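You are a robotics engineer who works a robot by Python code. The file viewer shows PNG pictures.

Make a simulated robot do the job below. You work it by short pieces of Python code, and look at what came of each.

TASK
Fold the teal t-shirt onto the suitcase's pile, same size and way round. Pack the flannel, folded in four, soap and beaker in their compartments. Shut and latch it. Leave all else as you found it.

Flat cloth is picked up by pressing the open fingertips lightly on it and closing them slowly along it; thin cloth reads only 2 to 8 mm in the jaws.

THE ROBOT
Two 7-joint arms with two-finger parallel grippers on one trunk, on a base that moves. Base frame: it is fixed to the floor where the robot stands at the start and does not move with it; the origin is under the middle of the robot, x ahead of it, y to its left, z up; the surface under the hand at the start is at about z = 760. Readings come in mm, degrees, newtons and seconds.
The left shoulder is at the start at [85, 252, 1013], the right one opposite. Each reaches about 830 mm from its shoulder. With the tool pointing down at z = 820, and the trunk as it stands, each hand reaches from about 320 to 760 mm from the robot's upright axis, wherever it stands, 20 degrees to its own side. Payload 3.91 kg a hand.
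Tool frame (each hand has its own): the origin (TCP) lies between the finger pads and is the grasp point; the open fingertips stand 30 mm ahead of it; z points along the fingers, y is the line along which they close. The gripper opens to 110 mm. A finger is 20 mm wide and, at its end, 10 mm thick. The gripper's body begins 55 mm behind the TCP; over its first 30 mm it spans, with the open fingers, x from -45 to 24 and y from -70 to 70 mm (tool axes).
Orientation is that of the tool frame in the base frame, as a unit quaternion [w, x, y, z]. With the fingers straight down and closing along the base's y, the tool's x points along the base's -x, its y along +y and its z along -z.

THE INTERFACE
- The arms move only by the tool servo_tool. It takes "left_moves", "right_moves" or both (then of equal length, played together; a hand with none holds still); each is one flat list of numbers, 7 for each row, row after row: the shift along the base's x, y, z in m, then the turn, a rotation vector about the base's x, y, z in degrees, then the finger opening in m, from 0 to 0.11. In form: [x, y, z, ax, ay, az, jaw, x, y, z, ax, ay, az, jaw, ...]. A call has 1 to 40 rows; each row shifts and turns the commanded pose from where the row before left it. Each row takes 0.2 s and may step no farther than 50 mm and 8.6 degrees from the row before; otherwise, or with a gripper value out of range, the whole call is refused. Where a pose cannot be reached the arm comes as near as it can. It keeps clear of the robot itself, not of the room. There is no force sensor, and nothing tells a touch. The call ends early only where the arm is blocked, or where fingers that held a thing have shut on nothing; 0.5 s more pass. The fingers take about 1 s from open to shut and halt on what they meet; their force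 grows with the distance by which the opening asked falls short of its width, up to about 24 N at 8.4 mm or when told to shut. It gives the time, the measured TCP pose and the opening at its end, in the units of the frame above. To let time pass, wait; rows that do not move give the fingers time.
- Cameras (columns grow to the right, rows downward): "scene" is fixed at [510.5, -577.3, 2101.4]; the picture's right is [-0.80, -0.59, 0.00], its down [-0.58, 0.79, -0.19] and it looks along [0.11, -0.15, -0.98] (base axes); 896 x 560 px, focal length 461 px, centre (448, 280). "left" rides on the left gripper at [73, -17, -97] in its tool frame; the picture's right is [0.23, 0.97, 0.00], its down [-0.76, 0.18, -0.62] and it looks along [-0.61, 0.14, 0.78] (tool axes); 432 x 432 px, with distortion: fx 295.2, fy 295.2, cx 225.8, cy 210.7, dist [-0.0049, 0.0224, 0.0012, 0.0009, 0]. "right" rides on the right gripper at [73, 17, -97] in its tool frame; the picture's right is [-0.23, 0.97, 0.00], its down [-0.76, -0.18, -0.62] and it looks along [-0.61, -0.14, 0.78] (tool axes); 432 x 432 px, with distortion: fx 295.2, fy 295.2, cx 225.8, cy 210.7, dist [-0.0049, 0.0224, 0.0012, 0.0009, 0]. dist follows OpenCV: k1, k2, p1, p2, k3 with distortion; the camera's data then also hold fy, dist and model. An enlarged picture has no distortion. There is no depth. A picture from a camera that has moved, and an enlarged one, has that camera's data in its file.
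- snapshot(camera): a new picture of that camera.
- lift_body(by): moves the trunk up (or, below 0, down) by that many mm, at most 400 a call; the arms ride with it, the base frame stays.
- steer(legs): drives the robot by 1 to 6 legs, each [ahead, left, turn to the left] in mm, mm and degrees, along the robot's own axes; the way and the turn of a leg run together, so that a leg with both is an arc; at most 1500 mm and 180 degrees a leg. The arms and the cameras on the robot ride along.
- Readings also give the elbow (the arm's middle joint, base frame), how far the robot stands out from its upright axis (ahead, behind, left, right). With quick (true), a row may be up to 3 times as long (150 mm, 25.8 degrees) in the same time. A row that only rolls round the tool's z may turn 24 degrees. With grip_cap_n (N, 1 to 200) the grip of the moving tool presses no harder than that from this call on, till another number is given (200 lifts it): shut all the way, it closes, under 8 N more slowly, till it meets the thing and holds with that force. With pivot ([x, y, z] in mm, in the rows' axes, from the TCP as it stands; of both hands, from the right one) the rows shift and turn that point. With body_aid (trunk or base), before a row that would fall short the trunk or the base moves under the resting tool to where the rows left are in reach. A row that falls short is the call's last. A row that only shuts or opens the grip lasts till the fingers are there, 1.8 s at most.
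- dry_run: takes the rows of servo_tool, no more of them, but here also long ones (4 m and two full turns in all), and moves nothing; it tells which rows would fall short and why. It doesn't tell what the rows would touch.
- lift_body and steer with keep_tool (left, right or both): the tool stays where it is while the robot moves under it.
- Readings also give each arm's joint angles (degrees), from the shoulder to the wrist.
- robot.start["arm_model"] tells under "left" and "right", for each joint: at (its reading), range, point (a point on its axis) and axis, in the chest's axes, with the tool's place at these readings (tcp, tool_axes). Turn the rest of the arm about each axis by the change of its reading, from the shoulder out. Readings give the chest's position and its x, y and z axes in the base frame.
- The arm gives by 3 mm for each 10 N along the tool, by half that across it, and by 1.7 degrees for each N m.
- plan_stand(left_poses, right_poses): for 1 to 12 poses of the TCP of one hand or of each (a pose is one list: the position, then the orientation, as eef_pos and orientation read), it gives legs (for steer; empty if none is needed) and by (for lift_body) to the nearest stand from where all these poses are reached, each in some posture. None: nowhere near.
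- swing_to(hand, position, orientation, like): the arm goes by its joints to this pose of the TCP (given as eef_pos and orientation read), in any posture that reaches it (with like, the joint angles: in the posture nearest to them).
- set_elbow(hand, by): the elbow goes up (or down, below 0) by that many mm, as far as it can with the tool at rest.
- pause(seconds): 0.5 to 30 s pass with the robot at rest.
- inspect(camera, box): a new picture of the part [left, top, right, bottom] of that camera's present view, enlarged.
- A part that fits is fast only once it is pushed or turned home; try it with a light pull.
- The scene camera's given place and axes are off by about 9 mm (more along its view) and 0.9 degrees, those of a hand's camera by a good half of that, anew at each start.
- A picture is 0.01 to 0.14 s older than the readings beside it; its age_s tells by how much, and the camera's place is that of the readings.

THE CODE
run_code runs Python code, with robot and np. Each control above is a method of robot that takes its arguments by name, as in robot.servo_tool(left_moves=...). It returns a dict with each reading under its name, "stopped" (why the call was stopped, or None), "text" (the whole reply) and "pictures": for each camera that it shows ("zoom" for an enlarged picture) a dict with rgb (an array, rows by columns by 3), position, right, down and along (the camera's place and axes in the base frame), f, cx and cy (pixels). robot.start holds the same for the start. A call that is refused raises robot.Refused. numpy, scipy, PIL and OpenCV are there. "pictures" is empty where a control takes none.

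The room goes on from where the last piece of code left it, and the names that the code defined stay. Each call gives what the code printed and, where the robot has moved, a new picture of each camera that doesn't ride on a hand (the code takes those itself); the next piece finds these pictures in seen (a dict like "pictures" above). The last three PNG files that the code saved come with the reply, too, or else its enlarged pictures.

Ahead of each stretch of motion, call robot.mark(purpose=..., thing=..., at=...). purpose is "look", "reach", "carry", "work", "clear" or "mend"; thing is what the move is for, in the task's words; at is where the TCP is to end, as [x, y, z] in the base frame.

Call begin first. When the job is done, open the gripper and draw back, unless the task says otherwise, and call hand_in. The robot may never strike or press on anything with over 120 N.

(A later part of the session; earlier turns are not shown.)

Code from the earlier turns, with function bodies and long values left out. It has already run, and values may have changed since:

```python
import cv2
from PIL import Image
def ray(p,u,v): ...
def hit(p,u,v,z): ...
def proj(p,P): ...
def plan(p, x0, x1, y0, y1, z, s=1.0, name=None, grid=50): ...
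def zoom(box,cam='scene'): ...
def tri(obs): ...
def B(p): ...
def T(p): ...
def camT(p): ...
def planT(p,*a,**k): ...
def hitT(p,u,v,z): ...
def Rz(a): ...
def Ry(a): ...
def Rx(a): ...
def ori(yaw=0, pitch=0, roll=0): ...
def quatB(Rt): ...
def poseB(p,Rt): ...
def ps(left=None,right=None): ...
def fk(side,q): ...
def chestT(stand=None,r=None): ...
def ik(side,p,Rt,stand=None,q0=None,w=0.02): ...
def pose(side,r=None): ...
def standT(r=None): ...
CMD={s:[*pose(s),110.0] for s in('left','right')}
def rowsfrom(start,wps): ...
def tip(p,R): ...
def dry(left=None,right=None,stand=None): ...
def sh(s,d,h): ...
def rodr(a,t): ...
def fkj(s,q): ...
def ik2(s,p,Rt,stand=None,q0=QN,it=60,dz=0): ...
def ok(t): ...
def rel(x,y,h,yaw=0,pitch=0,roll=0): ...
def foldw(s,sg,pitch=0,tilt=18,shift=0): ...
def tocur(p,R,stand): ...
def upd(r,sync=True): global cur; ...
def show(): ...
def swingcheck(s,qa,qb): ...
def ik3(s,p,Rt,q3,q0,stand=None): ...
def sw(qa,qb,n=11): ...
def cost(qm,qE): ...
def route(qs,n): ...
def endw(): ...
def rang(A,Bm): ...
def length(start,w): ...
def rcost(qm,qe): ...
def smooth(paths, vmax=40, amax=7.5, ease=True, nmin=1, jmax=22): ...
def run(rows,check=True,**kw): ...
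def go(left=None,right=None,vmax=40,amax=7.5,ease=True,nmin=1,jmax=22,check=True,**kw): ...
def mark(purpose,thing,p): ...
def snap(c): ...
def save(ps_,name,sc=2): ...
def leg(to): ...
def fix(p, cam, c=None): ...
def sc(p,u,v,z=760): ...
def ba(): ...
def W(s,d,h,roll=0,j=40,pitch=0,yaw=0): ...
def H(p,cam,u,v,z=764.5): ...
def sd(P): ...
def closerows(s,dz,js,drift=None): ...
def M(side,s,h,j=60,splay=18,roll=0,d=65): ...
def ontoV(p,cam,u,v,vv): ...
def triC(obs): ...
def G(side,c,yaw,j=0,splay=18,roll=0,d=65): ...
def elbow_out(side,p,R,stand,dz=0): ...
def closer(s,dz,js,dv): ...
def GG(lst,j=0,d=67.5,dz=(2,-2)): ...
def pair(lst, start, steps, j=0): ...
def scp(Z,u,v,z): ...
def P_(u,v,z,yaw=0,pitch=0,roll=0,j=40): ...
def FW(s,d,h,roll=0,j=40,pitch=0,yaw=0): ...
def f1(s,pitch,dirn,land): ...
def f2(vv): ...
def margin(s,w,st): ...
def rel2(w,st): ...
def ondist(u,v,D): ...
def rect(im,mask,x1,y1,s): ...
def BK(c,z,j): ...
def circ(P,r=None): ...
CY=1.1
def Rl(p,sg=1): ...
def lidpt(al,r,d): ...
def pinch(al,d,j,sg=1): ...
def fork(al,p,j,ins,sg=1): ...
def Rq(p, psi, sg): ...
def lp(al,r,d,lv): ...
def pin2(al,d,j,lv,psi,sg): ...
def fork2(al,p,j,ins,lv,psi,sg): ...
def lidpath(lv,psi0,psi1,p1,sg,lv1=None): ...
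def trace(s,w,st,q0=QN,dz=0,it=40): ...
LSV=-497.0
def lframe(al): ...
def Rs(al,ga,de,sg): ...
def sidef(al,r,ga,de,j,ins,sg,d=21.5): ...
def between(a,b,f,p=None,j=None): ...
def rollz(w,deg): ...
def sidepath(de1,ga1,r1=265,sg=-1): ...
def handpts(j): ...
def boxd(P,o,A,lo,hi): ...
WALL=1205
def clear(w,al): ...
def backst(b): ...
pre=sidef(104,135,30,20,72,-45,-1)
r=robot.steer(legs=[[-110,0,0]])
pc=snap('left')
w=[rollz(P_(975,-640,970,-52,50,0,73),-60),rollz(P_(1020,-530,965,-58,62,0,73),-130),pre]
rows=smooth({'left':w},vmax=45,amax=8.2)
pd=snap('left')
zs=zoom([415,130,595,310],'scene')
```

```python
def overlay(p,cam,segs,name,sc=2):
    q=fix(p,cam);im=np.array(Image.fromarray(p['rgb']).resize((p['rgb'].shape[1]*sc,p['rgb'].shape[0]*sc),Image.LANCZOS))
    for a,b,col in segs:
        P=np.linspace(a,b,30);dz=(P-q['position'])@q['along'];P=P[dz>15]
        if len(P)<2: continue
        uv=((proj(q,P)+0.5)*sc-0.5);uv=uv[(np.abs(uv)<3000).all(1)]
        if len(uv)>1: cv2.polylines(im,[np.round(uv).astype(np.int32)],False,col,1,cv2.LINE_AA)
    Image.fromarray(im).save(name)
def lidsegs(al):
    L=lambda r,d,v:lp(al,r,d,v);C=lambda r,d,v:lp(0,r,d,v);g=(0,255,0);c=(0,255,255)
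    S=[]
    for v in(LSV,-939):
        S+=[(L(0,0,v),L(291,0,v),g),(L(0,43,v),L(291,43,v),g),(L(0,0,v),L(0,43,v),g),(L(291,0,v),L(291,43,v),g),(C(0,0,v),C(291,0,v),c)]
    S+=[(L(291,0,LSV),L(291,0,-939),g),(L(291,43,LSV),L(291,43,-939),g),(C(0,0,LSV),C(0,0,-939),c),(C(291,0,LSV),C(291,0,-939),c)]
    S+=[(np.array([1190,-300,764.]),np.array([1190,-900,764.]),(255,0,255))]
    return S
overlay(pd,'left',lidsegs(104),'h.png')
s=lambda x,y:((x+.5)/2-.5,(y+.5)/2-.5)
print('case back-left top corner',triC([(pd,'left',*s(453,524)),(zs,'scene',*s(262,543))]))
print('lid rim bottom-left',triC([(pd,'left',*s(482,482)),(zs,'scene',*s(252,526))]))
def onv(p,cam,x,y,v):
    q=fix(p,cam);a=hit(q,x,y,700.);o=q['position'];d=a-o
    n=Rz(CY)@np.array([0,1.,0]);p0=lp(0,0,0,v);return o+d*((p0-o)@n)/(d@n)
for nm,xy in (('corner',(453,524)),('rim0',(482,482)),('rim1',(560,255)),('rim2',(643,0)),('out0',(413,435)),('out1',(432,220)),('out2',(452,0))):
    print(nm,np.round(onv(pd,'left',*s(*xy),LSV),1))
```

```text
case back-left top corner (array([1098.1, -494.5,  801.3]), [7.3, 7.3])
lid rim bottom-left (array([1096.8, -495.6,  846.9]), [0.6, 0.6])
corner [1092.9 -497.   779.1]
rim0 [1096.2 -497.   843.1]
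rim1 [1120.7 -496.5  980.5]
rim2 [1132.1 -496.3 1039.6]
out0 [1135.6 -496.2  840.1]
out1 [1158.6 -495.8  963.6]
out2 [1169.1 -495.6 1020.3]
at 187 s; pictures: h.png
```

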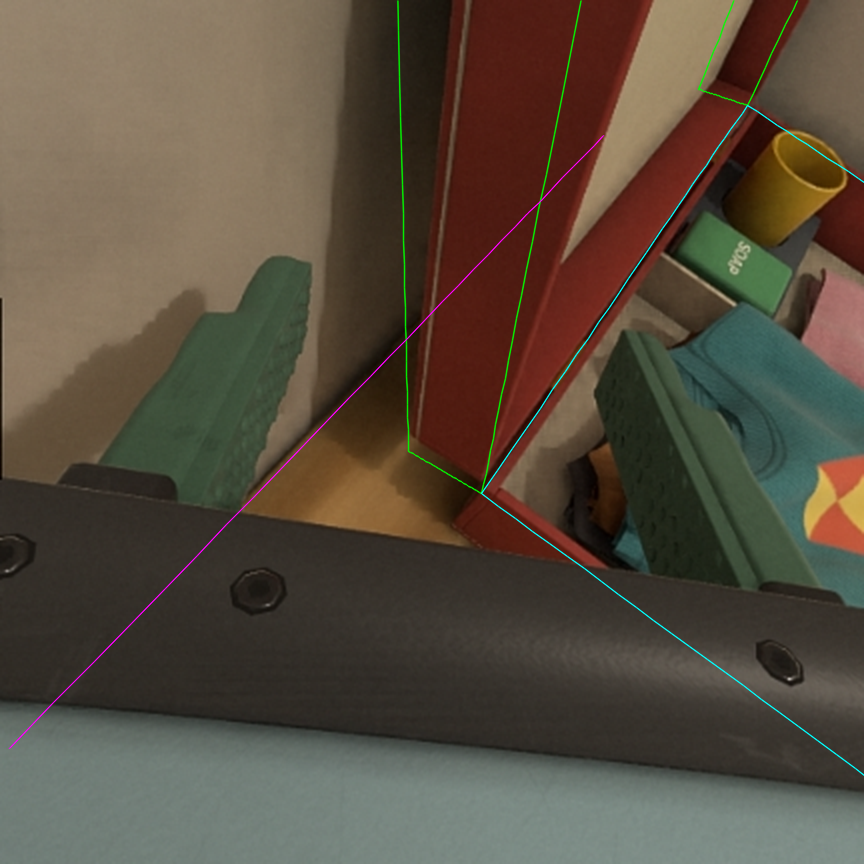

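```python
def rayC(p,cam,x,y):
    q=fix(p,cam);a=hit(q,x,y,700.);d=a-q['position'];d/=np.linalg.norm(d)
    if d@q['along']<0:d=-d
    return q['position'],d
def planeC(p,cam,a,b):
    o,d1=rayC(p,cam,*a);_,d2=rayC(p,cam,*b);n=np.cross(d1,d2);return o,n/np.linalg.norm(n)
def onplane(ray,pl):
    o,d=ray;return o+d*((pl[0]-o)@pl[1])/(d@pl[1])
zh=zoom([170,0,386,270],'left');zs2=zoom([360,135,440,225],'scene')
save([zh],'h.png',1);save([zs2],'z.png',1);print(zh['rgb'].shape,zs2['rgb'].shape,fix(pd,'left')['position'])
pl=planeC(pd,'left',s(482,482),s(643,0))
for xy in((252,526),(100,172)): print(np.round(onplane(rayC(zs,'scene',*s(*xy)),pl),1))
```

```text
(432, 432, 3) (560, 896, 3) [1106.8 -372.5 1091.7]
[1096.8 -495.9  848.3]
[1146.7 -493.2 1123.5]
at 187 s; pictures: h.png, z.png
```

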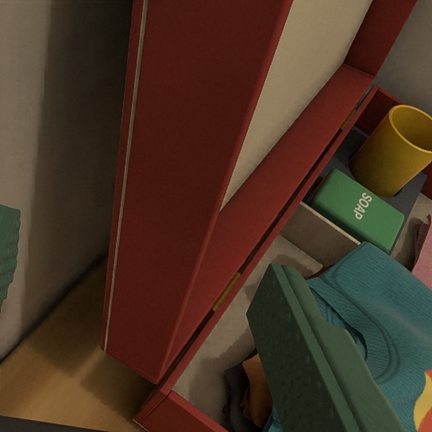

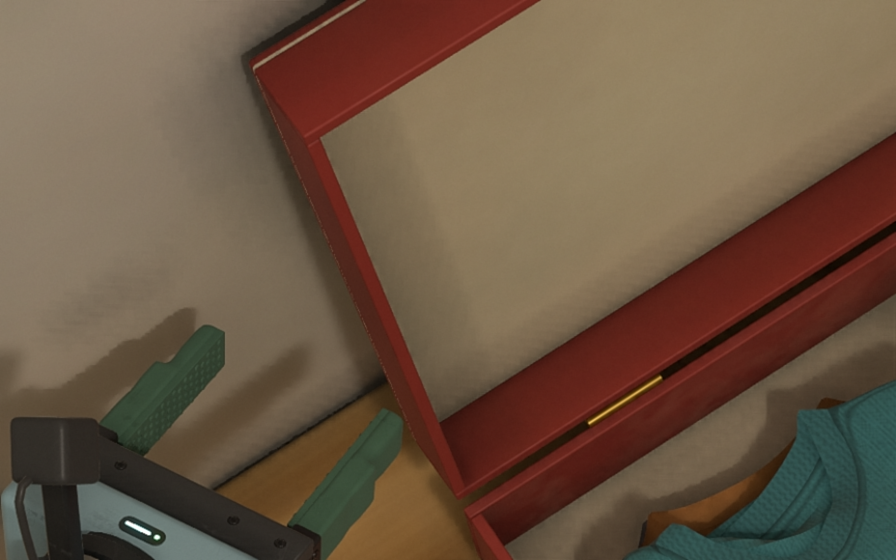

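```python
for nm,a,b in(('case corner',(158,391),(466,510)),('lid corner',(158,383),(460,497)),('barrel L',(216,308),(589,423)),('barrel R',(238,275),(661,378)),('inner corner',(169,394),(484,514))):
    print(nm,triC([(zh,'left',*a),(zs2,'scene',*b)]))
print('barrel2',triC([(zh,'left',341,129),(zs,'scene',*s(846,156))]),triC([(zh,'left',356,107),(zs,'scene',*s(914,116))]))
print('far case corner',triC([(zh,'left',377,85),(zs,'scene',*s(1037,46))]))
print('far lid corner',triC([(zh,'left',375,77),(zs,'scene',*s(1032,33))]))
for nm,xy in (('out0',(101,349)),('out1',(134,0)),('rim0',(158,383)),('rim1',(285,0))):
    print(nm,np.round(onv(zh,'left',*xy,LSV+1),1))
print('front-left top',H(zs,'scene',*s(610,1052),833),'back-left',H(zs,'scene',*s(262,543),833))
# wall from shadow of the outer finger
print('table far edge',H(pd,'left',*s(310,425)),H(pd,'left',*s(415,325)))
```

```text
case corner (array([1092.7, -497.1,  836.7]), [0.7, 0.7])
lid corner (array([1096.1, -496.9,  845.9]), [0.4, 0.4])
barrel L (array([1093.7, -564.9,  847.1]), [0.8, 0.8])
barrel R (array([1094.9, -604.7,  841.6]), [0.1, 0.1])
inner corner (array([1086.8, -502.5,  833.4]), [0.4, 0.4])
barrel2 (array([1097.7, -823.8,  843. ]), [1.4, 1.4]) (array([1097.2, -861. ,  846.4]), [0.1, 0.1])
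far case corner (array([1094.4, -931.1,  841.2]), [1.7, 1.7])
far lid corner (array([1100.4, -931.2,  845.8]), [0.9, 0.9])
out0 [1135.1 -495.2  840.2]
out1 [1168.1 -494.6 1021. ]
rim0 [1096.4 -496.   848.4]
rim1 [1131.8 -495.3 1040.1]
front-left top [ 809.4 -499.7  833. ] back-left [1092.6 -496.9  833. ]
table far edge [1195.3 -497.4  764.5] [1191.9 -600.6  764.5]
at 187 s; pictures: none, as the robot has not moved
```

```python
HU,HZ,LD,A0=1099.3,840.,40.,100.3
def wU(al,r,ga,de,j,ins):
    R=Rs(al,ga,de,-1);up=-R[:,1];return (tip(lp(al,r,LD,LSV)+ins*R[:,2]-up*j/2,R),R,j)
def wL(al,r,ga,de,j,ins):
    R=Rs(al,ga,de,-1);up=-R[:,1];return (tip(lp(al,r,0,LSV)+ins*R[:,2]+up*j/2,R),R,j)
def wC(al,r,ga,de,j,ins): return sidef(al,r,ga,de,j,ins,-1,d=LD/2)
def clear(w,al):
    p,R,j=w;F,Bd=handpts(j);F=F@R.T+p;Bd=Bd@R.T+p
    e1,e2,ww=lframe(al);o=lp(al,0,0,LSV);A=np.stack([e1,e2,ww],1)
    c1,c2,c3=lframe(0);Ac=np.stack([c1,c2,c3],1)
    f=lambda P:(boxd(P,o,A,(0,0,0),(291,LD,442)).min(),boxd(P,o,Ac,(0,-76,0),(291,-6,442)).min(),WALL-P[:,0].max(),P[:,2].min()-764)
    return 'fing lid/case/wall/table %s body %s'%(np.round(f(F)).astype(int),np.round(f(Bd)).astype(int))
W1=[wC(A0,145,27,19,68,-12),wC(A0,150,24,18,62,27)]
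W2=[wU(96,165,20,15,56,21),wU(86,215,12,10,53,21),wC(75,255,3,4,51,20)]
W3=[wL(62,262,-2,0,51,19),wL(50,262,-5,-2,52,18),wL(38,262,-8,-4,52,17),wL(26,262,-11,-6,53,17),wL(15,262,-13,-8,54,16),wL(5,262,-15,-10,54,15)]
for a,x in zip([A0,A0,96,86,75,62,50,38,26,15,5],W1+W2+W3): print(a,np.round(x[0]),clear(x,a))
W4=[wL(1.5,262,-15,-10,54,13),wL(1.5,262,-15,-10,54,-20)]
print(dry(left=W1+W2+W3+W4));trace('left',W1+W2+W3+W4,None,q0=[121.8,97.3,-78.4,86.5,-70.3,34.8,-18.4])
overlay(pd,'left',lidsegs(A0),'h.png')
```

```text
100.3 [1123. -461.  994.] fing lid/case/wall/table [ 16 141  28 210] body [ 77 155  37 208]
100.3 [1140. -494.  985.] fing lid/case/wall/table [ -3 134  14 200] body [ 41 136  17 195]
96 [1123. -498. 1003.] fing lid/case/wall/table [  2 151  36 220] body [ 43 146  32 210]
86 [1092. -494. 1056.] fing lid/case/wall/table [  1 204  70 274] body [ 52 186  55 249]
75 [1048. -488. 1092.] fing lid/case/wall/table [  4 237 114 307] body [ 63 209  83 269]
62 [ 995. -489. 1083.] fing lid/case/wall/table [  0 222 163 289] body [ 65 190 126 248]
50 [ 947. -490. 1058.] fing lid/case/wall/table [  0 191 211 257] body [ 63 161 169 216]
38 [ 906. -491. 1023.] fing lid/case/wall/table [  0 152 256 218] body [ 60 130 211 180]
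26 [ 873. -494.  980.] fing lid/case/wall/table [  0 105 295 175] body [ 57 100 239 141]
15 [ 851. -494.  936.] fing lid/case/wall/table [  0  59 325 129] body [ 54  78 262 104]
5 [ 838. -495.  893.] fing lid/case/wall/table [  0  15 347  85] body [ 52  70 274  70]
every row is in reach
[1123 -461  994] [118  93 -75  82 -67  32 -25] e 0 mg 52 D 521 elb [ 827  -88 1021]
[1140 -494  985] [115  86 -72  73 -59  33 -34] e 0 mg 53 D 549 elb [ 843 -124 1015]
[1123 -498 1003] [112  88 -69  77 -52  31 -41] e 0 mg 57 D 538 elb [ 839 -114 1017]
[1092 -494 1056] [111  91 -64  81 -40  33 -57] e 0 mg 56 D 526 elb [ 832  -99 1023]
[1048 -488 1092] [111  94 -63  85 -25  37 -77] e 0 mg 53 D 512 elb [ 824  -82 1028]
[ 995 -489 1083] [112  99 -67  95 -13  35 -99] e 0 mg 48 D 476 elb [ 810  -59 1032]
[ 947 -490 1058] [ 114  103  -73  105   -8   31 -117] e 0 mg 39 D 437 elb [ 797  -41 1033]
[ 906 -491 1023] [ 118  106  -81  113   -8   29 -132] e 0 mg 31 D 404 elb [ 788  -29 1026]
[ 873 -494  980] [ 127  107  -93  119  -15   27 -142] e 0 mg 25 D 379 elb [ 784  -23 1011]
[ 851 -494  936] [ 137  108 -108  122  -25   25 -149] e 0 mg 22 D 362 elb [780 -20 990]
[ 838 -495  893] [ 145  109 -119  124  -34   23 -155] e 0 mg 17 D 356 elb [778 -21 973]
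[ 835 -493  877] [ 148  110 -124  124  -38   22 -158] e 0 mg 14 D 354 elb [775 -19 965]
[ 841 -461  886] [ 147  116 -120  124  -40   29 -156] e 0 mg 16 D 352 elb [750   4 955]
at 187 s; pictures: scene, h.png
```

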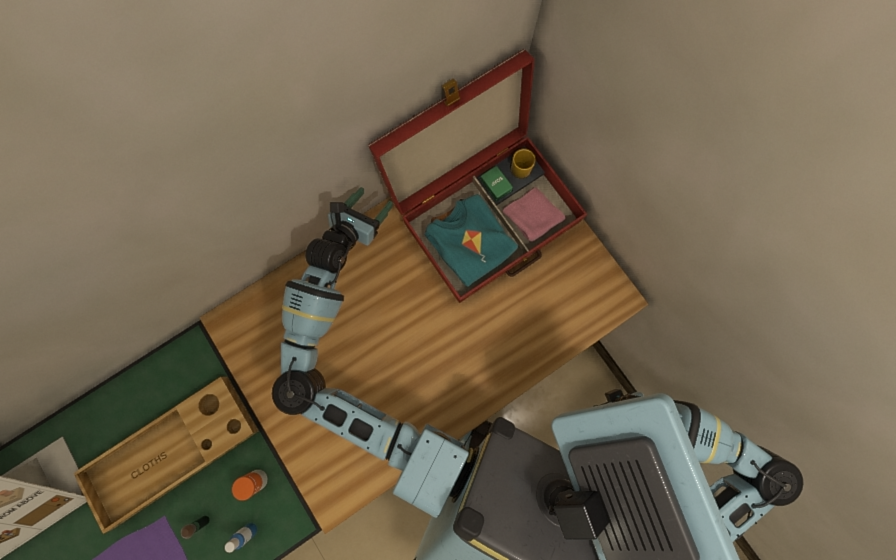

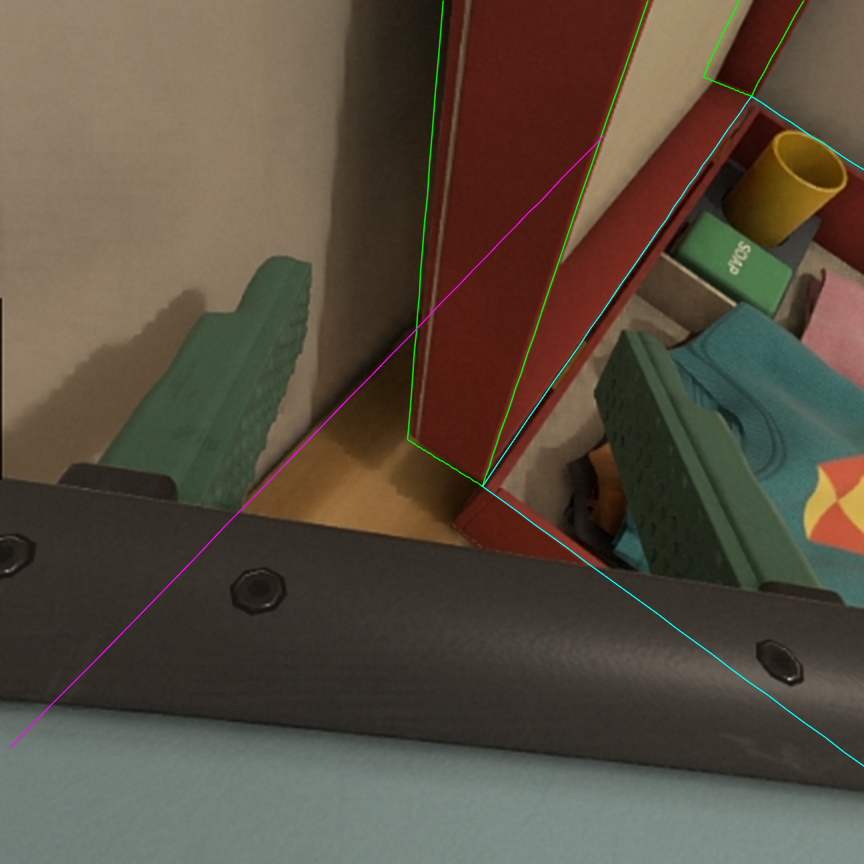

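```python
print('shadow tip',triC([(pd,'left',*s(200,291)),(zs2,'scene',190,310)]))
def wU2(al,r,ga,de,j,ins,gap):
    p,R,j=wU(al,r,ga,de,j,ins);return (p-gap*R[:,1],R,j)
W1=[wU2(A0,140,29,19,68,-18,9),wU2(A0,145,27,18,62,19,5)]
for a,x in zip([A0,A0],W1): print(a,np.round(x[0]),clear(x,a))
rows=smooth({'left':W1+W2},vmax=[25,22,18,24,24]);print(len(rows['left']))
for x in rows['left'][:8]: print(np.round(x[0]),round(x[2]),clear(x,A0))
```

```text
shadow tip (array([1189.2, -434.7,  956.7]), [0.1, 0.1])
100.3 [1116. -468.  988.] fing lid/case/wall/table [ 16 134  35 204] body [ 73 144  47 202]
100.3 [1133. -498.  980.] fing lid/case/wall/table [  2 127  22 195] body [ 40 128  28 192]
11
[1114. -448.  989.] 71 fing lid/case/wall/table [ 23 136  36 203] body [ 88 157  48 204]
[1117. -470.  988.] 68 fing lid/case/wall/table [ 14 134  35 204] body [ 72 143  47 202]
[1128. -492.  982.] 64 fing lid/case/wall/table [  4 129  25 198] body [ 47 131  34 195]
[1132. -498.  982.] 61 fing lid/case/wall/table [  4 130  23 198] body [ 41 129  28 193]
[1124. -498. 1000.] 57 fing lid/case/wall/table [ -8 149  34 218] body [ 48 144  32 208]
[1115. -497. 1019.] 55 fing lid/case/wall/table [-18 167  45 237] body [ 55 158  39 223]
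[1104. -495. 1039.] 54 fing lid/case/wall/table [-16 187  57 257] body [ 59 174  48 237]
[1091. -494. 1057.] 53 fing lid/case/wall/table [ -1 205  71 275] body [ 66 187  56 250]
at 187 s; pictures: none, as the robot has not moved
```

```python
WALL=1189
W1=[wU2(A0,120,31,19,68,-16,8),wU2(A0,116,29,18,62,18,4.5)]
W2=[wU(95,135,23,16,57,20),wU(85,200,13,10,53,21),wC(75,255,3,4,51,20)]
r1=smooth({'left':W1},vmax=[28,20])
for x in r1['left']: print(np.round(x[0]),round(x[2]),clear(x,A0))
mark('reach','suitcase lid',W1[-1][0])
run(r1);show()
pe=snap('left');save([pe],'h.png')
```

```text
[1113. -447.  983.] 71 fing lid/case/wall/table [ 24 129  21 196] body [ 90 152  34 197]
[1112. -466.  971.] 69 fing lid/case/wall/table [ 20 117  23 187] body [ 76 129  38 186]
[1113. -481.  962.] 66 fing lid/case/wall/table [  4 108  23 178] body [ 61 113  36 176]
[1121. -494.  954.] 63 fing lid/case/wall/table [  2 101  16 170] body [ 46 103  27 168]
[1127. -499.  951.] 62 fing lid/case/wall/table [  2  98  11 167] body [ 39  99  21 164]
left tcp [1125.9 -498.   951.8] dev [-0.6  0.6  0.4] ang [0.  0.1 0.3] gap 63.2 q [116.3  89.2 -80.5  82.6 -73.1  22.6 -17.8] elb [ 838.3 -110.  1015.1]
right tcp [ 373.5 -655.6  903.7] dev [-0.4  0.5  0.5] ang [0. 0. 0.] gap 39.3 q [ 129.9   29.6  -79.5  126.8  -78.7   97.7 -129.3] elb [ 114.4 -817.2 1046.4]
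t 188.0 stand [ 267.6 -287.6  -61.1] chest [ 301.7 -348.4 1026.2] stopped None out [630.0, 320.0, 710.0, 460.0]
at 188 s; pictures: scene, h.png
```

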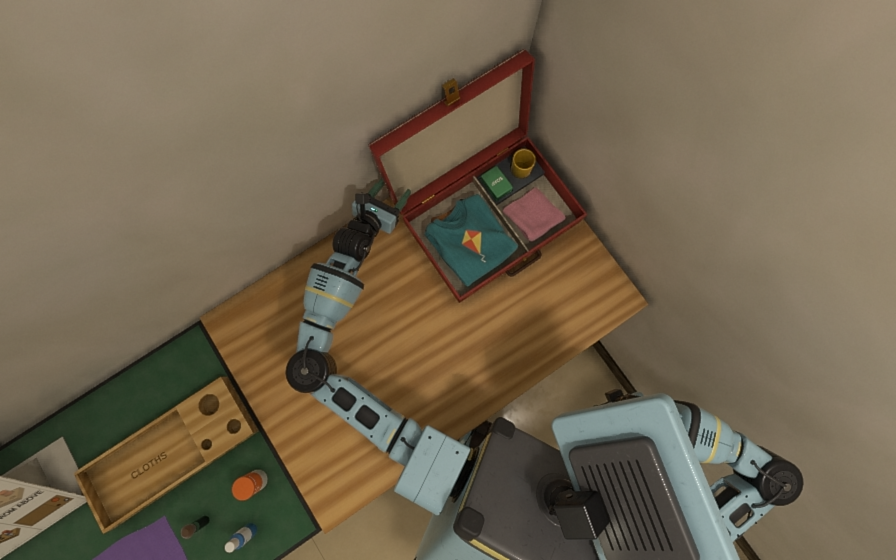

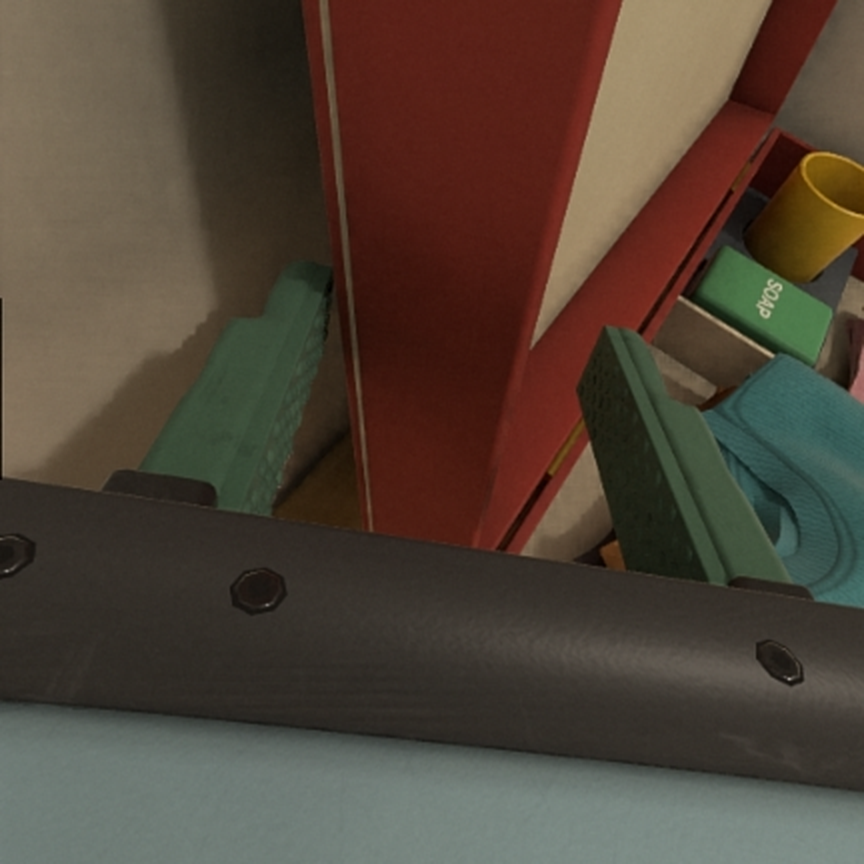

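```python
W2=[wU(95,125,25,16,58,20),wU(84,185,16,11,54,22),wC(73,252,5,4,51,22),wL(62,262,-2,0,51,20)]
r2=smooth({'left':W2},vmax=[12,22,26,24]);print(len(r2['left']))
for x in r2['left']: print(np.round(x[0]),round(x[2]),clear(x,A0).replace('fing lid/case/wall/table',''))
mark('work','suitcase lid',W3[-1][0])
run(r2);show()
pf=snap('left');overlay(pf,'left',lidsegs(62),'h.png')
```

```text
11
[1123. -499.  954.] 61  [  0 101  16 171] body [ 42  99  25 166]
[1115. -500.  964.] 58  [ -7 110  26 180] body [ 48 103  32 169]
[1107. -499.  979.] 57  [-17 125  35 195] body [ 54 114  38 180]
[1099. -498.  999.] 56  [-19 145  44 215] body [ 58 130  43 195]
[1090. -497. 1020.] 54  [ -9 166  53 236] body [ 64 147  47 211]
[1079. -496. 1042.] 53  [  8 188  66 258] body [ 67 165  52 228]
[1065. -493. 1067.] 52  [ 28 212  81 282] body [ 73 186  60 248]
[1048. -491. 1084.] 51  [ 49 229  99 299] body [ 75 200  71 261]
[1030. -490. 1087.] 51  [ 70 230 116 299] body [ 75 199  83 259]
[1007. -490. 1086.] 51  [ 93 226 136 293] body [ 80 193 101 252]
[ 995. -490. 1083.] 51  [105 222 147 289] body [ 84 190 110 248]
left tcp [ 993.5 -489.5 1084. ] dev [-1.2  0.4  0.5] ang [ 0.  -0.1 -0. ] gap 50.7 q [133.   98.4 -84.3  95.6 -21.8  35.4 -92.4] elb [ 812.4  -62.  1013.9]
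right tcp [ 373.5 -655.7  903.6] dev [-0.5  0.4  0.4] ang [0. 0. 0.] gap 39.3 q [ 130.    29.6  -79.4  126.8  -78.5   97.8 -129.3] elb [ 114.4 -817.2 1046.4]
t 190.8 stand [ 267.6 -287.6  -61.1] chest [ 301.9 -348.7 1025.7] stopped None out [570.0, 320.0, 700.0, 460.0]
at 191 s; pictures: scene, h.png
```

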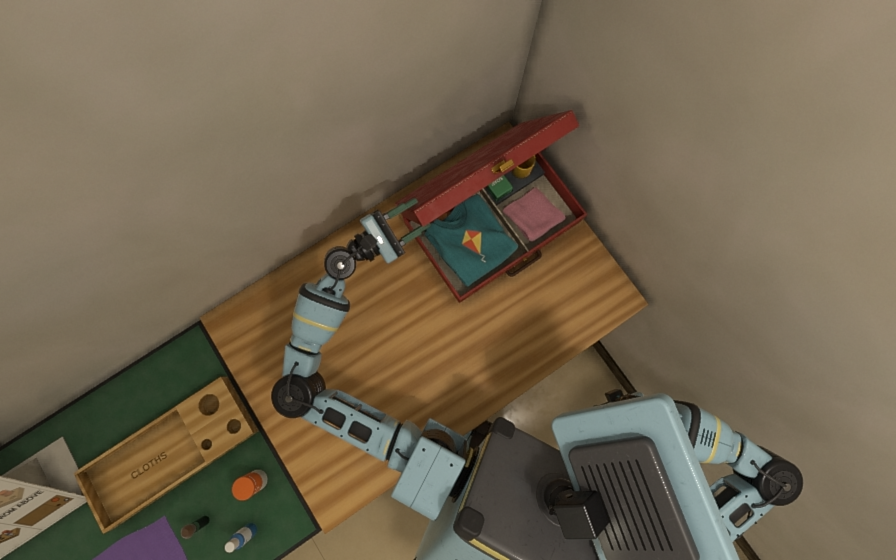

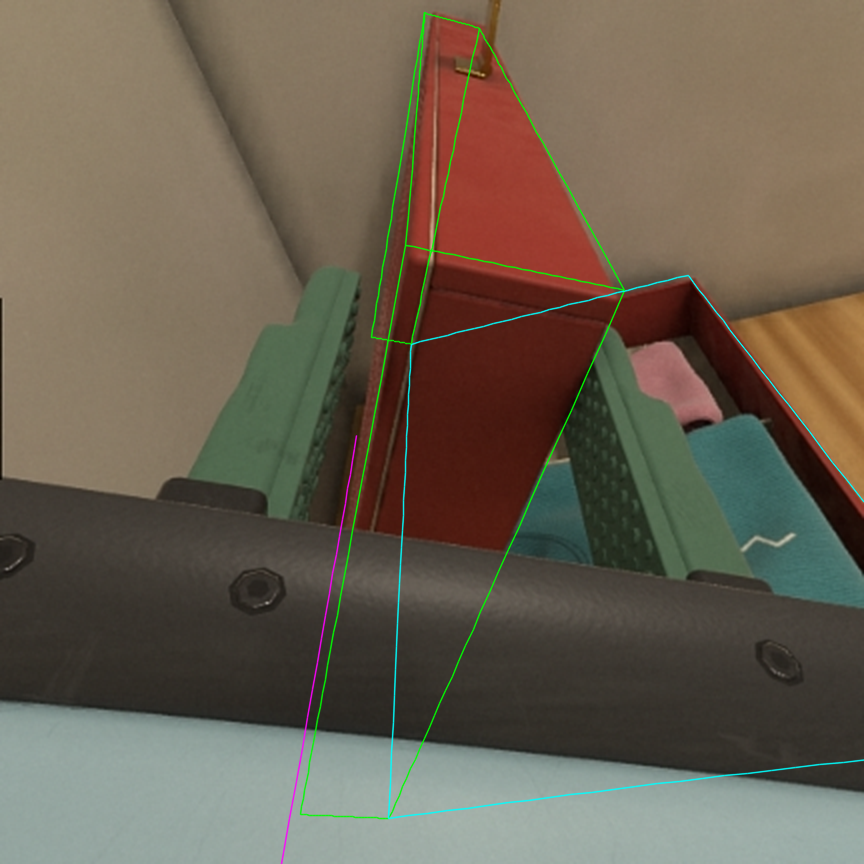

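```python
W3=[wL(50,262,-5,-2,52,19),wL(38,262,-8,-4,52,18),wL(26,262,-11,-6,53,17),wL(15,262,-13,-8,54,16),wL(4,262,-15,-10,54,15)]
go(left=W3,vmax=[32,34,34,30,24],jmax=50);show()
pg=snap('left');overlay(pg,'left',lidsegs(4),'h.png')
zg=zoom([420,230,520,330],'scene');save([zg],'z.png',1)
```

```text
left tcp [ 836.2 -493.8  887.6] dev [-0.8  0.8 -0.5] ang [-0.1  0.3 -0.1] gap 54.1 q [ 140.4  108.1 -117.2  123.7  -29.8   22.2 -160.9] elb [779.1 -20.7 980.8]
right tcp [ 373.5 -655.7  903.6] dev [-0.5  0.4  0.4] ang [0. 0. 0.] gap 39.3 q [ 129.9   29.6  -79.5  126.8  -78.6   97.7 -129.3] elb [ 114.4 -817.2 1046.4]
t 193.2 stand [ 267.6 -287.6  -61.1] chest [ 301.7 -348.4 1026.4] stopped None out [490.0, 320.0, 640.0, 460.0]
at 193 s; pictures: scene, h.png, z.png
```

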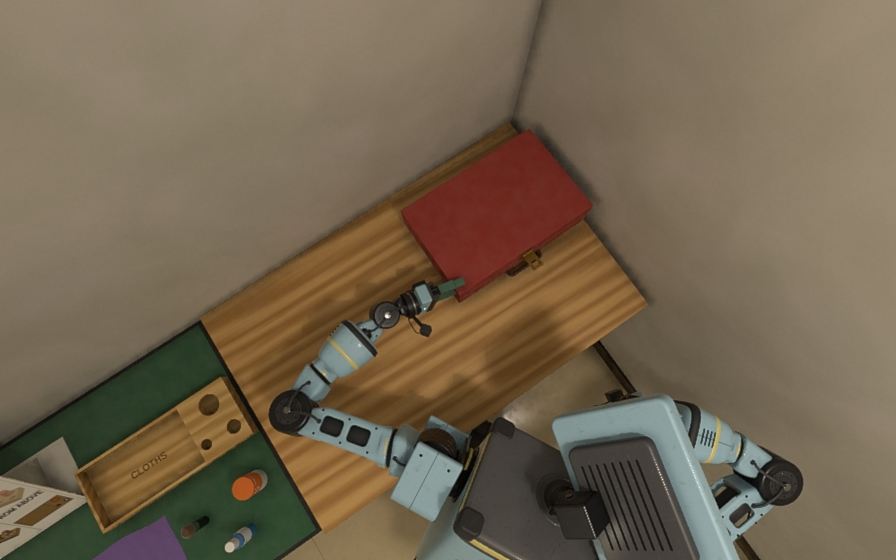

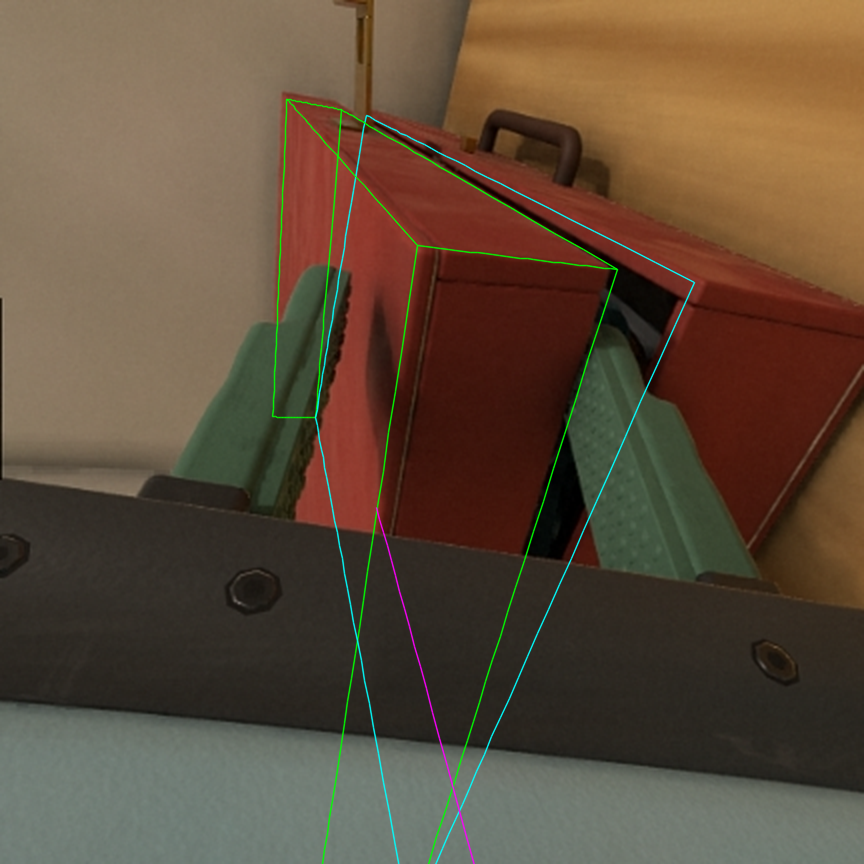

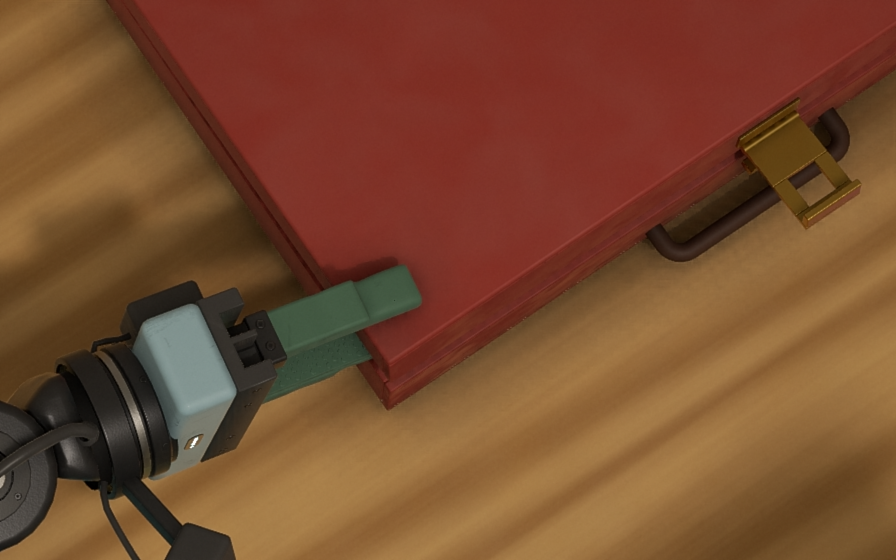

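```python
a=wL(2.15,262,-15,-10,54,9);b=wL(1.15,262,-15,-10,54,1)
c=(b[0]+np.array([2,17,0.]),b[1],54)
mark('work','suitcase lid',c[0])
go(left=[a,b,c],vmax=[6,5,12]);show()
ph=snap('left');overlay(ph,'left',lidsegs(0),'h.png')
zh2=zoom([140,0,320,120],'left');save([zh2],'h2.png',2)
zg=zoom([500,240,560,285],'scene');save([zg],'z.png',1)
```

```text
left tcp [ 838.5 -464.   879.2] dev [-0.6  0.3  0.4] ang [ 0.1  0.  -0.2] gap 53.8 q [ 141.8  114.  -118.1  124.5  -33.5   26.5 -162.8] elb [756.    1.7 969.1]
right tcp [ 373.6 -655.7  903.6] dev [-0.4  0.4  0.4] ang [0. 0. 0.] gap 39.3 q [ 129.9   29.6  -79.5  126.8  -78.6   97.8 -129.3] elb [ 114.4 -817.2 1046.4]
t 194.9 stand [ 267.6 -287.6  -61.1] chest [ 301.8 -348.4 1026.3] stopped None out [470.0, 320.0, 630.0, 460.0]
at 195 s; pictures: scene, h.png, h2.png, z.png
```

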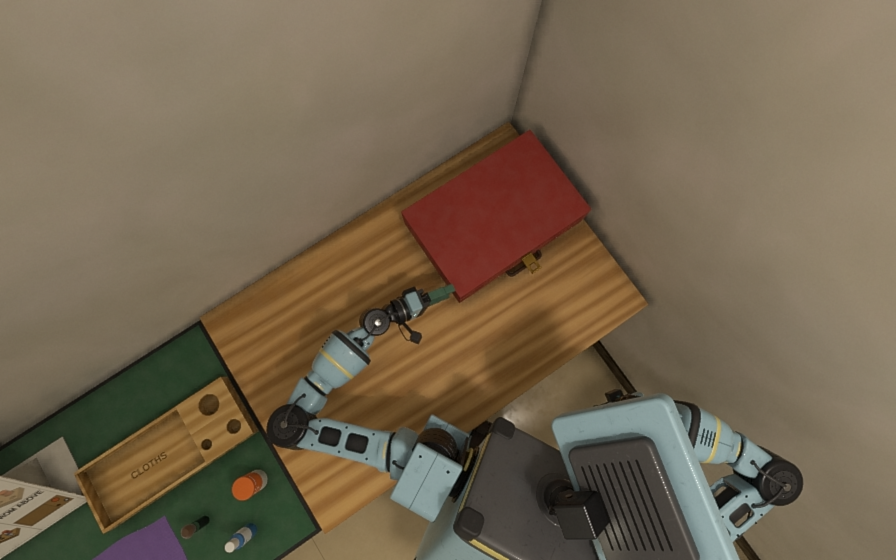

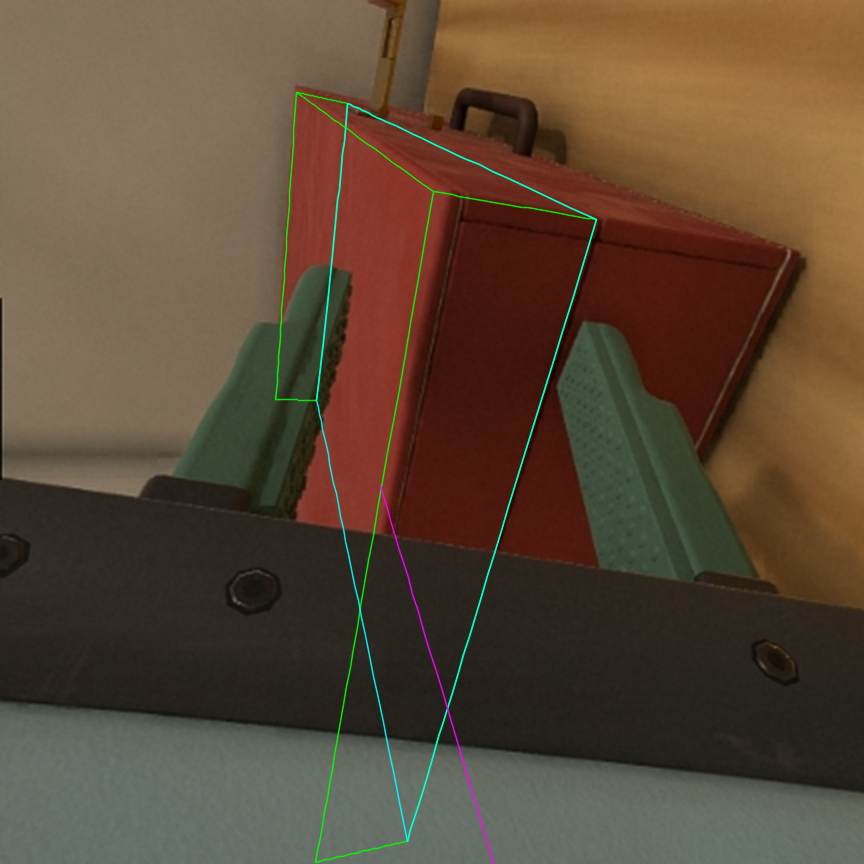

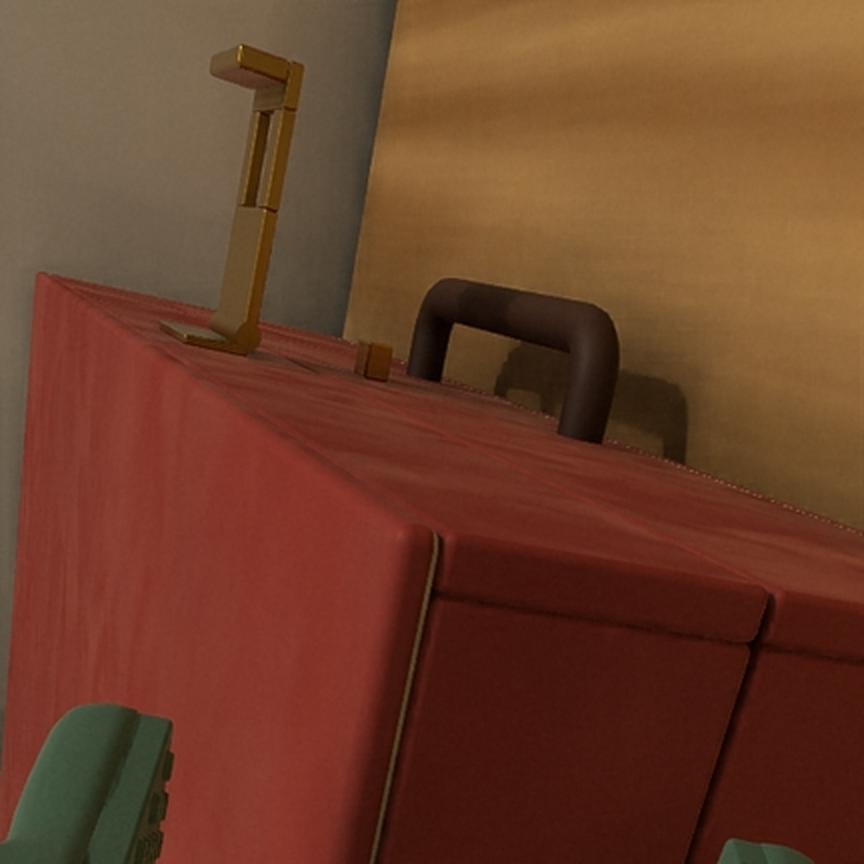

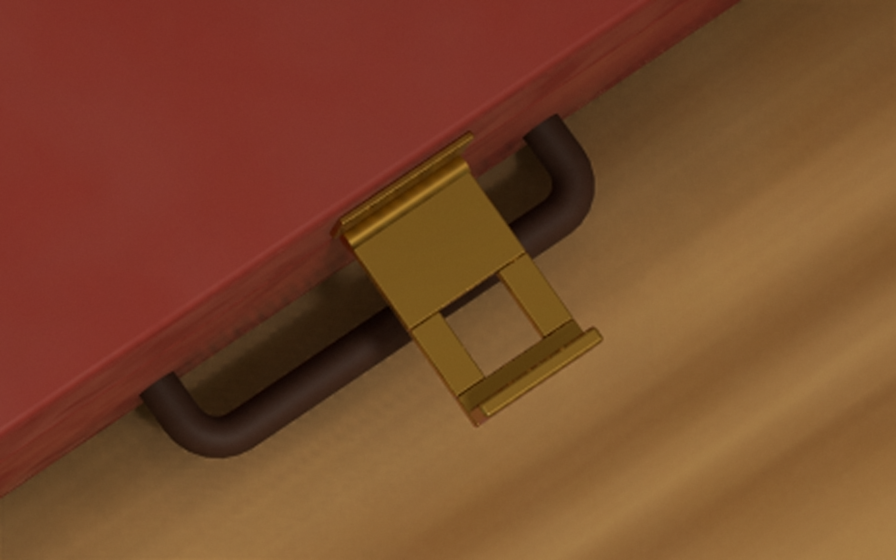

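```python
for nm,a,b in(('barrel L',(249,338),(350,244)),('win0 L top',(262,209),(412,329)),('win1 L top',(282,108),(459,397)),('lip top L',(241,44),(487,416)),('tip bottom L',(304,66),(478,428)),('lip top R',(211,58),(603,337)),('handle L root',(582,440),(160,385)),('handle R root',(426,378),(541,127)),('handle L bend',(598,322),(210,437))):
    print(nm,triC([(zh2,'left',*s(*a)),(zg,'scene',*b)]))
def onvv(p,cam,x,y,v):
    o,d=rayC(p,cam,x,y);return o+d*(v-o[1])/d[1]
for nm,a,v in(('peg top outer L',(373,344),-716),('peg bottom outer L',(392,348),-716),('peg root top L',(366,377),-716),('peg root bot L',(387,380),-716),('handle top far',(450,279),-770),('handle near outer',(600,305),-680)):
    print(nm,np.round(onvv(zh2,'left',*s(*a),v),1))
print('lid top front left',np.round(onvv(zh2,'left',*s(398,527),-501),1),'seam',np.round(onvv(zh2,'left',*s(772,592),-501),1))
```

```text
barrel L (array([ 801.9, -702.9,  856.2]), [0.6, 0.6])
win0 L top (array([ 778.3, -703. ,  857.1]), [0.8, 0.8])
win1 L top (array([ 760.4, -703.2,  855.8]), [0.7, 0.7])
lip top L (array([ 752.5, -703.1,  865.4]), [1.2, 1.2])
tip bottom L (array([ 752.6, -703.5,  852.5]), [0.7, 0.7])
lip top R (array([ 753.1, -734.4,  865.9]), [0.9, 0.9])
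handle L root (array([ 805.3, -664.3,  792.1]), [0.5, 0.5])
handle R root (array([ 806.4, -773.4,  793. ]), [0.9, 0.9])
handle L bend (array([ 786.2, -666.3,  794.3]), [3.0, 3.0])
peg top outer L [ 797.9 -716.   825.3]
peg bottom outer L [ 797.8 -716.   820.8]
peg root top L [ 804.8 -716.   825.6]
peg root bot L [ 804.5 -716.   820.6]
handle top far [ 781.4 -770.   792.7]
handle near outer [ 780.1 -680.   788.5]
lid top front left [ 803.5 -501.   880.6] seam [ 803.5 -501.   839.4]
at 195 s; pictures: none, as the robot has not moved
```

```python
BU,BZ,BV=802.,856.,-718.7
def hasp(be,s_,pit,yaw=0,j=13,press=0.):
    # be: degrees turned down from horizontal; fingertip touches the hasp's outer face, its centre s_ along the hasp
    b=np.radians(be);h=np.array([-np.cos(b),-np.sin(b)]);nn=np.array([-np.sin(b),np.cos(b)])
    p=np.radians(pit);n=np.array([np.cos(p),np.sin(p)])
    c=np.array([BU,BZ])+s_*h+(1.5+10*abs(n@nn)-press)*nn
    return P_(c[0],BV,c[1],yaw,pit,0,j)
cp=tuple(CMD['left'])
preh=hasp(0,26,30,-5,13,-16)
m1=between(cp,preh,0.22,p=[850,-478,935],j=45);m2=between(cp,preh,0.6,p=[835,-590,965],j=28);m3=between(cp,preh,0.92,p=[772,-700,935],j=13)
WA=[m1,m2,m3,preh]
WB=[hasp(0,26,30,-4),hasp(22,28,34,-3),hasp(45,31,40,-2),hasp(68,35,46,0),hasp(88,38,50,0)]
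ra=smooth({'left':WA},vmax=[35,45,45,25],amax=8.2);print(len(ra['left']))
for x in ra['left']: print(np.round(x[0]),round(x[2]),clear(x,0).replace('fing lid/case/wall/table',''))
for x in WB: print(np.round(x[0]+30*x[1][:,2],1))
print(dry(left=ra['left']+WB));trace('left',WA+WB,None,q0=[141.8,114.,-118.1,124.5,-33.5,26.5,-162.8])
```

```text
12
[ 843. -465.  894.] 52  [ 15  25 328  87] body [ 87 102 262  81]
[ 848. -471.  921.] 48  [ 15  47 323 113] body [ 96 116 270 117]
[ 850. -481.  938.] 44  [ 20  61 323 130] body [103 128 282 142]
[ 848. -502.  949.] 40  [ 26  72 325 142] body [ 99 128 289 163]
[ 844. -533.  958.] 35  [ 36  82 327 152] body [ 88 126 296 182]
[ 839. -568.  964.] 31  [ 43  89 330 159] body [ 84 129 305 197]
[ 832. -601.  965.] 27  [ 46  92 336 162] body [ 91 137 317 207]
[ 813. -638.  959.] 22  [ 42  88 354 158] body [ 96 141 341 209]
[ 789. -675.  948.] 17  [ 35  80 377 149] body [104 146 371 207]
[ 772. -700.  935.] 13  [ 33  74 393 138] body [109 150 394 192]
[ 763. -714.  916.] 13  [ 24  63 401 120] body [102 143 406 171]
[ 761. -717.  904.] 13  [ 22  54 403 110] body [ 97 136 410 158]
[ 776.  -718.7  862.5]
[ 774.7 -718.7  848.8]
[ 778.4 -718.7  835.8]
[ 784.  -718.7  825.5]
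[ 793.  -718.7  818.3]
every row is in reach
[ 850 -478  935] [ 111  109  -76  128  -68   31 -117] e 0 mg 16 D 333 elb [ 777  -16 1040]
[ 835 -590  965] [ 117   71  -60  119 -106   84  -79] e 0 mg 25 D 375 elb [ 863 -211 1010]
[ 772 -700  935] [ 143   37 -100   97 -103   95  -66] e 0 mg 20 D 468 elb [ 816 -393 1098]
[ 761 -717  904] [ 144   29 -108   91 -101   94  -65] e 0 mg 21 D 491 elb [ 791 -429 1105]
[ 761 -718  888] [ 143   29 -109   91 -101   93  -63] e 0 mg 22 D 491 elb [ 791 -432 1099]
[ 758 -718  874] [ 142   27 -111   92 -104   94  -59] e 0 mg 21 D 488 elb [ 785 -441 1095]
[ 759 -718  859] [ 141   24 -115   93 -108   95  -54] e 0 mg 20 D 485 elb [ 776 -453 1092]
[ 762 -719  846] [ 141   21 -119   92 -111   96  -50] e 0 mg 19 D 489 elb [ 765 -466 1088]
[ 770 -719  838] [ 140   20 -121   91 -115   97  -49] e 0 mg 18 D 491 elb [ 762 -471 1082]
at 195 s; pictures: scene
```

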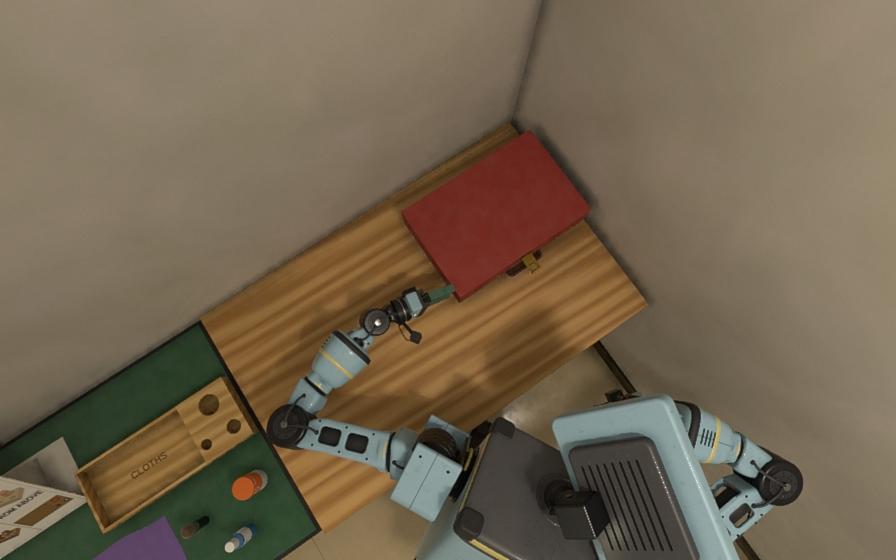

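```python
mark('reach','suitcase latch',preh[0])
run(ra);show()
pi_=snap('left')
def haspsegs(be):
    b=np.radians(be);h=np.array([-np.cos(b),0,-np.sin(b)]);nn=np.array([-np.sin(b),0,np.cos(b)]);o=np.array([BU,BV,BZ]);V=np.array([0,1.,0]);g=(0,255,0)
    Q=lambda s_,v,t=1.5:o+s_*h+v*V+t*nn
    S=[(Q(0,v),Q(49.5,v),g) for v in(-15.7,15.7)]+[(Q(s_,-15.7),Q(s_,15.7),g) for s_ in(0,23.5,41.5)]+[(Q(49.5,-15.7,10),Q(49.5,15.7,10),(255,255,0))]
    return S+[(lp(0,291,40,LSV),lp(0,291,40,-939),(0,255,255)),(lp(0,291,0,LSV),lp(0,291,0,-939),(0,255,255))]
overlay(pi_,'left',haspsegs(0),'h.png')
```

```text
left tcp [ 760.6 -716.7  904.9] dev [-0.5  0.7  0.4] ang [-0.  -0.   0.1] gap 13.0 q [ 132.2   30.8  -90.8   91.4 -111.3  105.3  -67.7] elb [ 802.  -431.6 1051.9]
right tcp [ 373.5 -655.6  903.6] dev [-0.4  0.5  0.4] ang [0. 0. 0.] gap 39.3 q [ 130.2   29.7  -79.7  126.8  -78.5   97.5 -129.3] elb [ 114.  -816.2 1047.1]
t 197.8 stand [ 267.6 -287.5  -61.1] chest [ 301.6 -348.2 1026.1] stopped None out [660.0, 320.0, 460.0, 460.0]
at 198 s; pictures: scene, h.png
```

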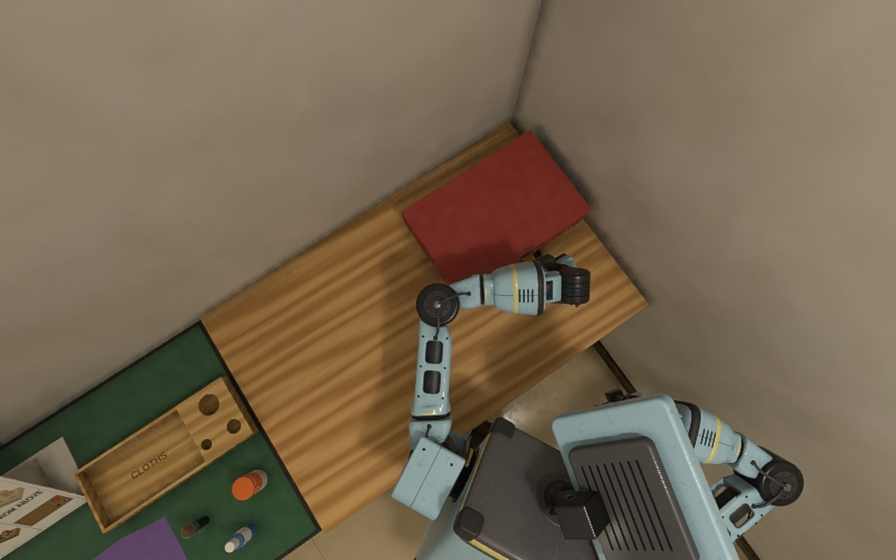

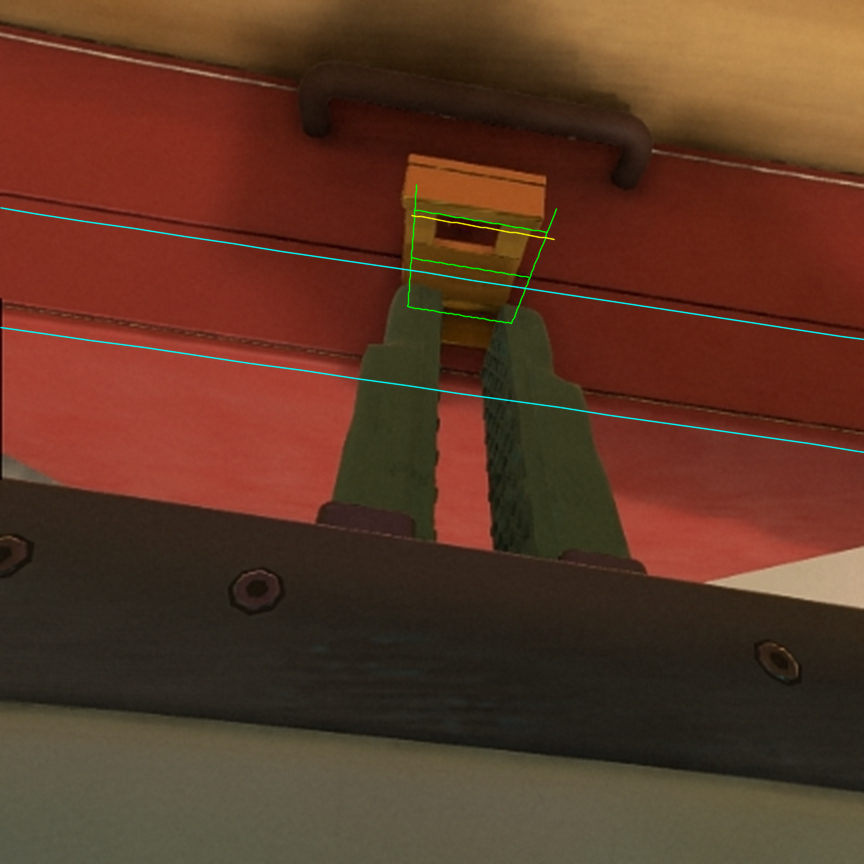

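```python
from scipy.optimize import least_squares
zi=zoom([170,60,300,190],'left');save([zi],'h.png',2)
q=fix(pi_,'left')
obs=[((752.6,-734.6,852.5),(409,154)),((752.6,-703.2,852.5),(546,176)),((752.6,-734.6,865.5),(402,196)),((752.6,-703.2,865.5),(544,217)),((778.3,-727.2,857.2),(434,238)),((778.3,-710.2,857.2),(495,248))]
lines=[((803.5,-501,839.4),(811,-933,839.4),[(0,193),(400,257),(864,321)])]
def res(x):
    r=[]
    for P,px in obs: r+=list(proj(q,np.array(P)+x)-np.array(s(*px)))
    for a,b,pp in lines:
        A=np.array(a)+x;Bb=np.array(b)+x;A,Bb=proj(q,A+(Bb-A)*0.25),proj(q,A+(Bb-A)*0.75);d=(Bb-A)/np.linalg.norm(Bb-A)
        for px in pp: e=np.array(s(*px))-A;r.append(d[0]*e[1]-d[1]*e[0])
    return np.array(r)
f=least_squares(res,[0,0,0]);print(f.x.round(1),res(f.x).round(1))
```

```text
[ 2.5 -2.4 -6.9] [ 1.4 -1.6 -0.5 -1.   0.8 -0.8 -1.1  0.5 -0.9  2.9 -0.3  3.  -1.5 -2.6  1.1]
at 198 s; pictures: h.png
```

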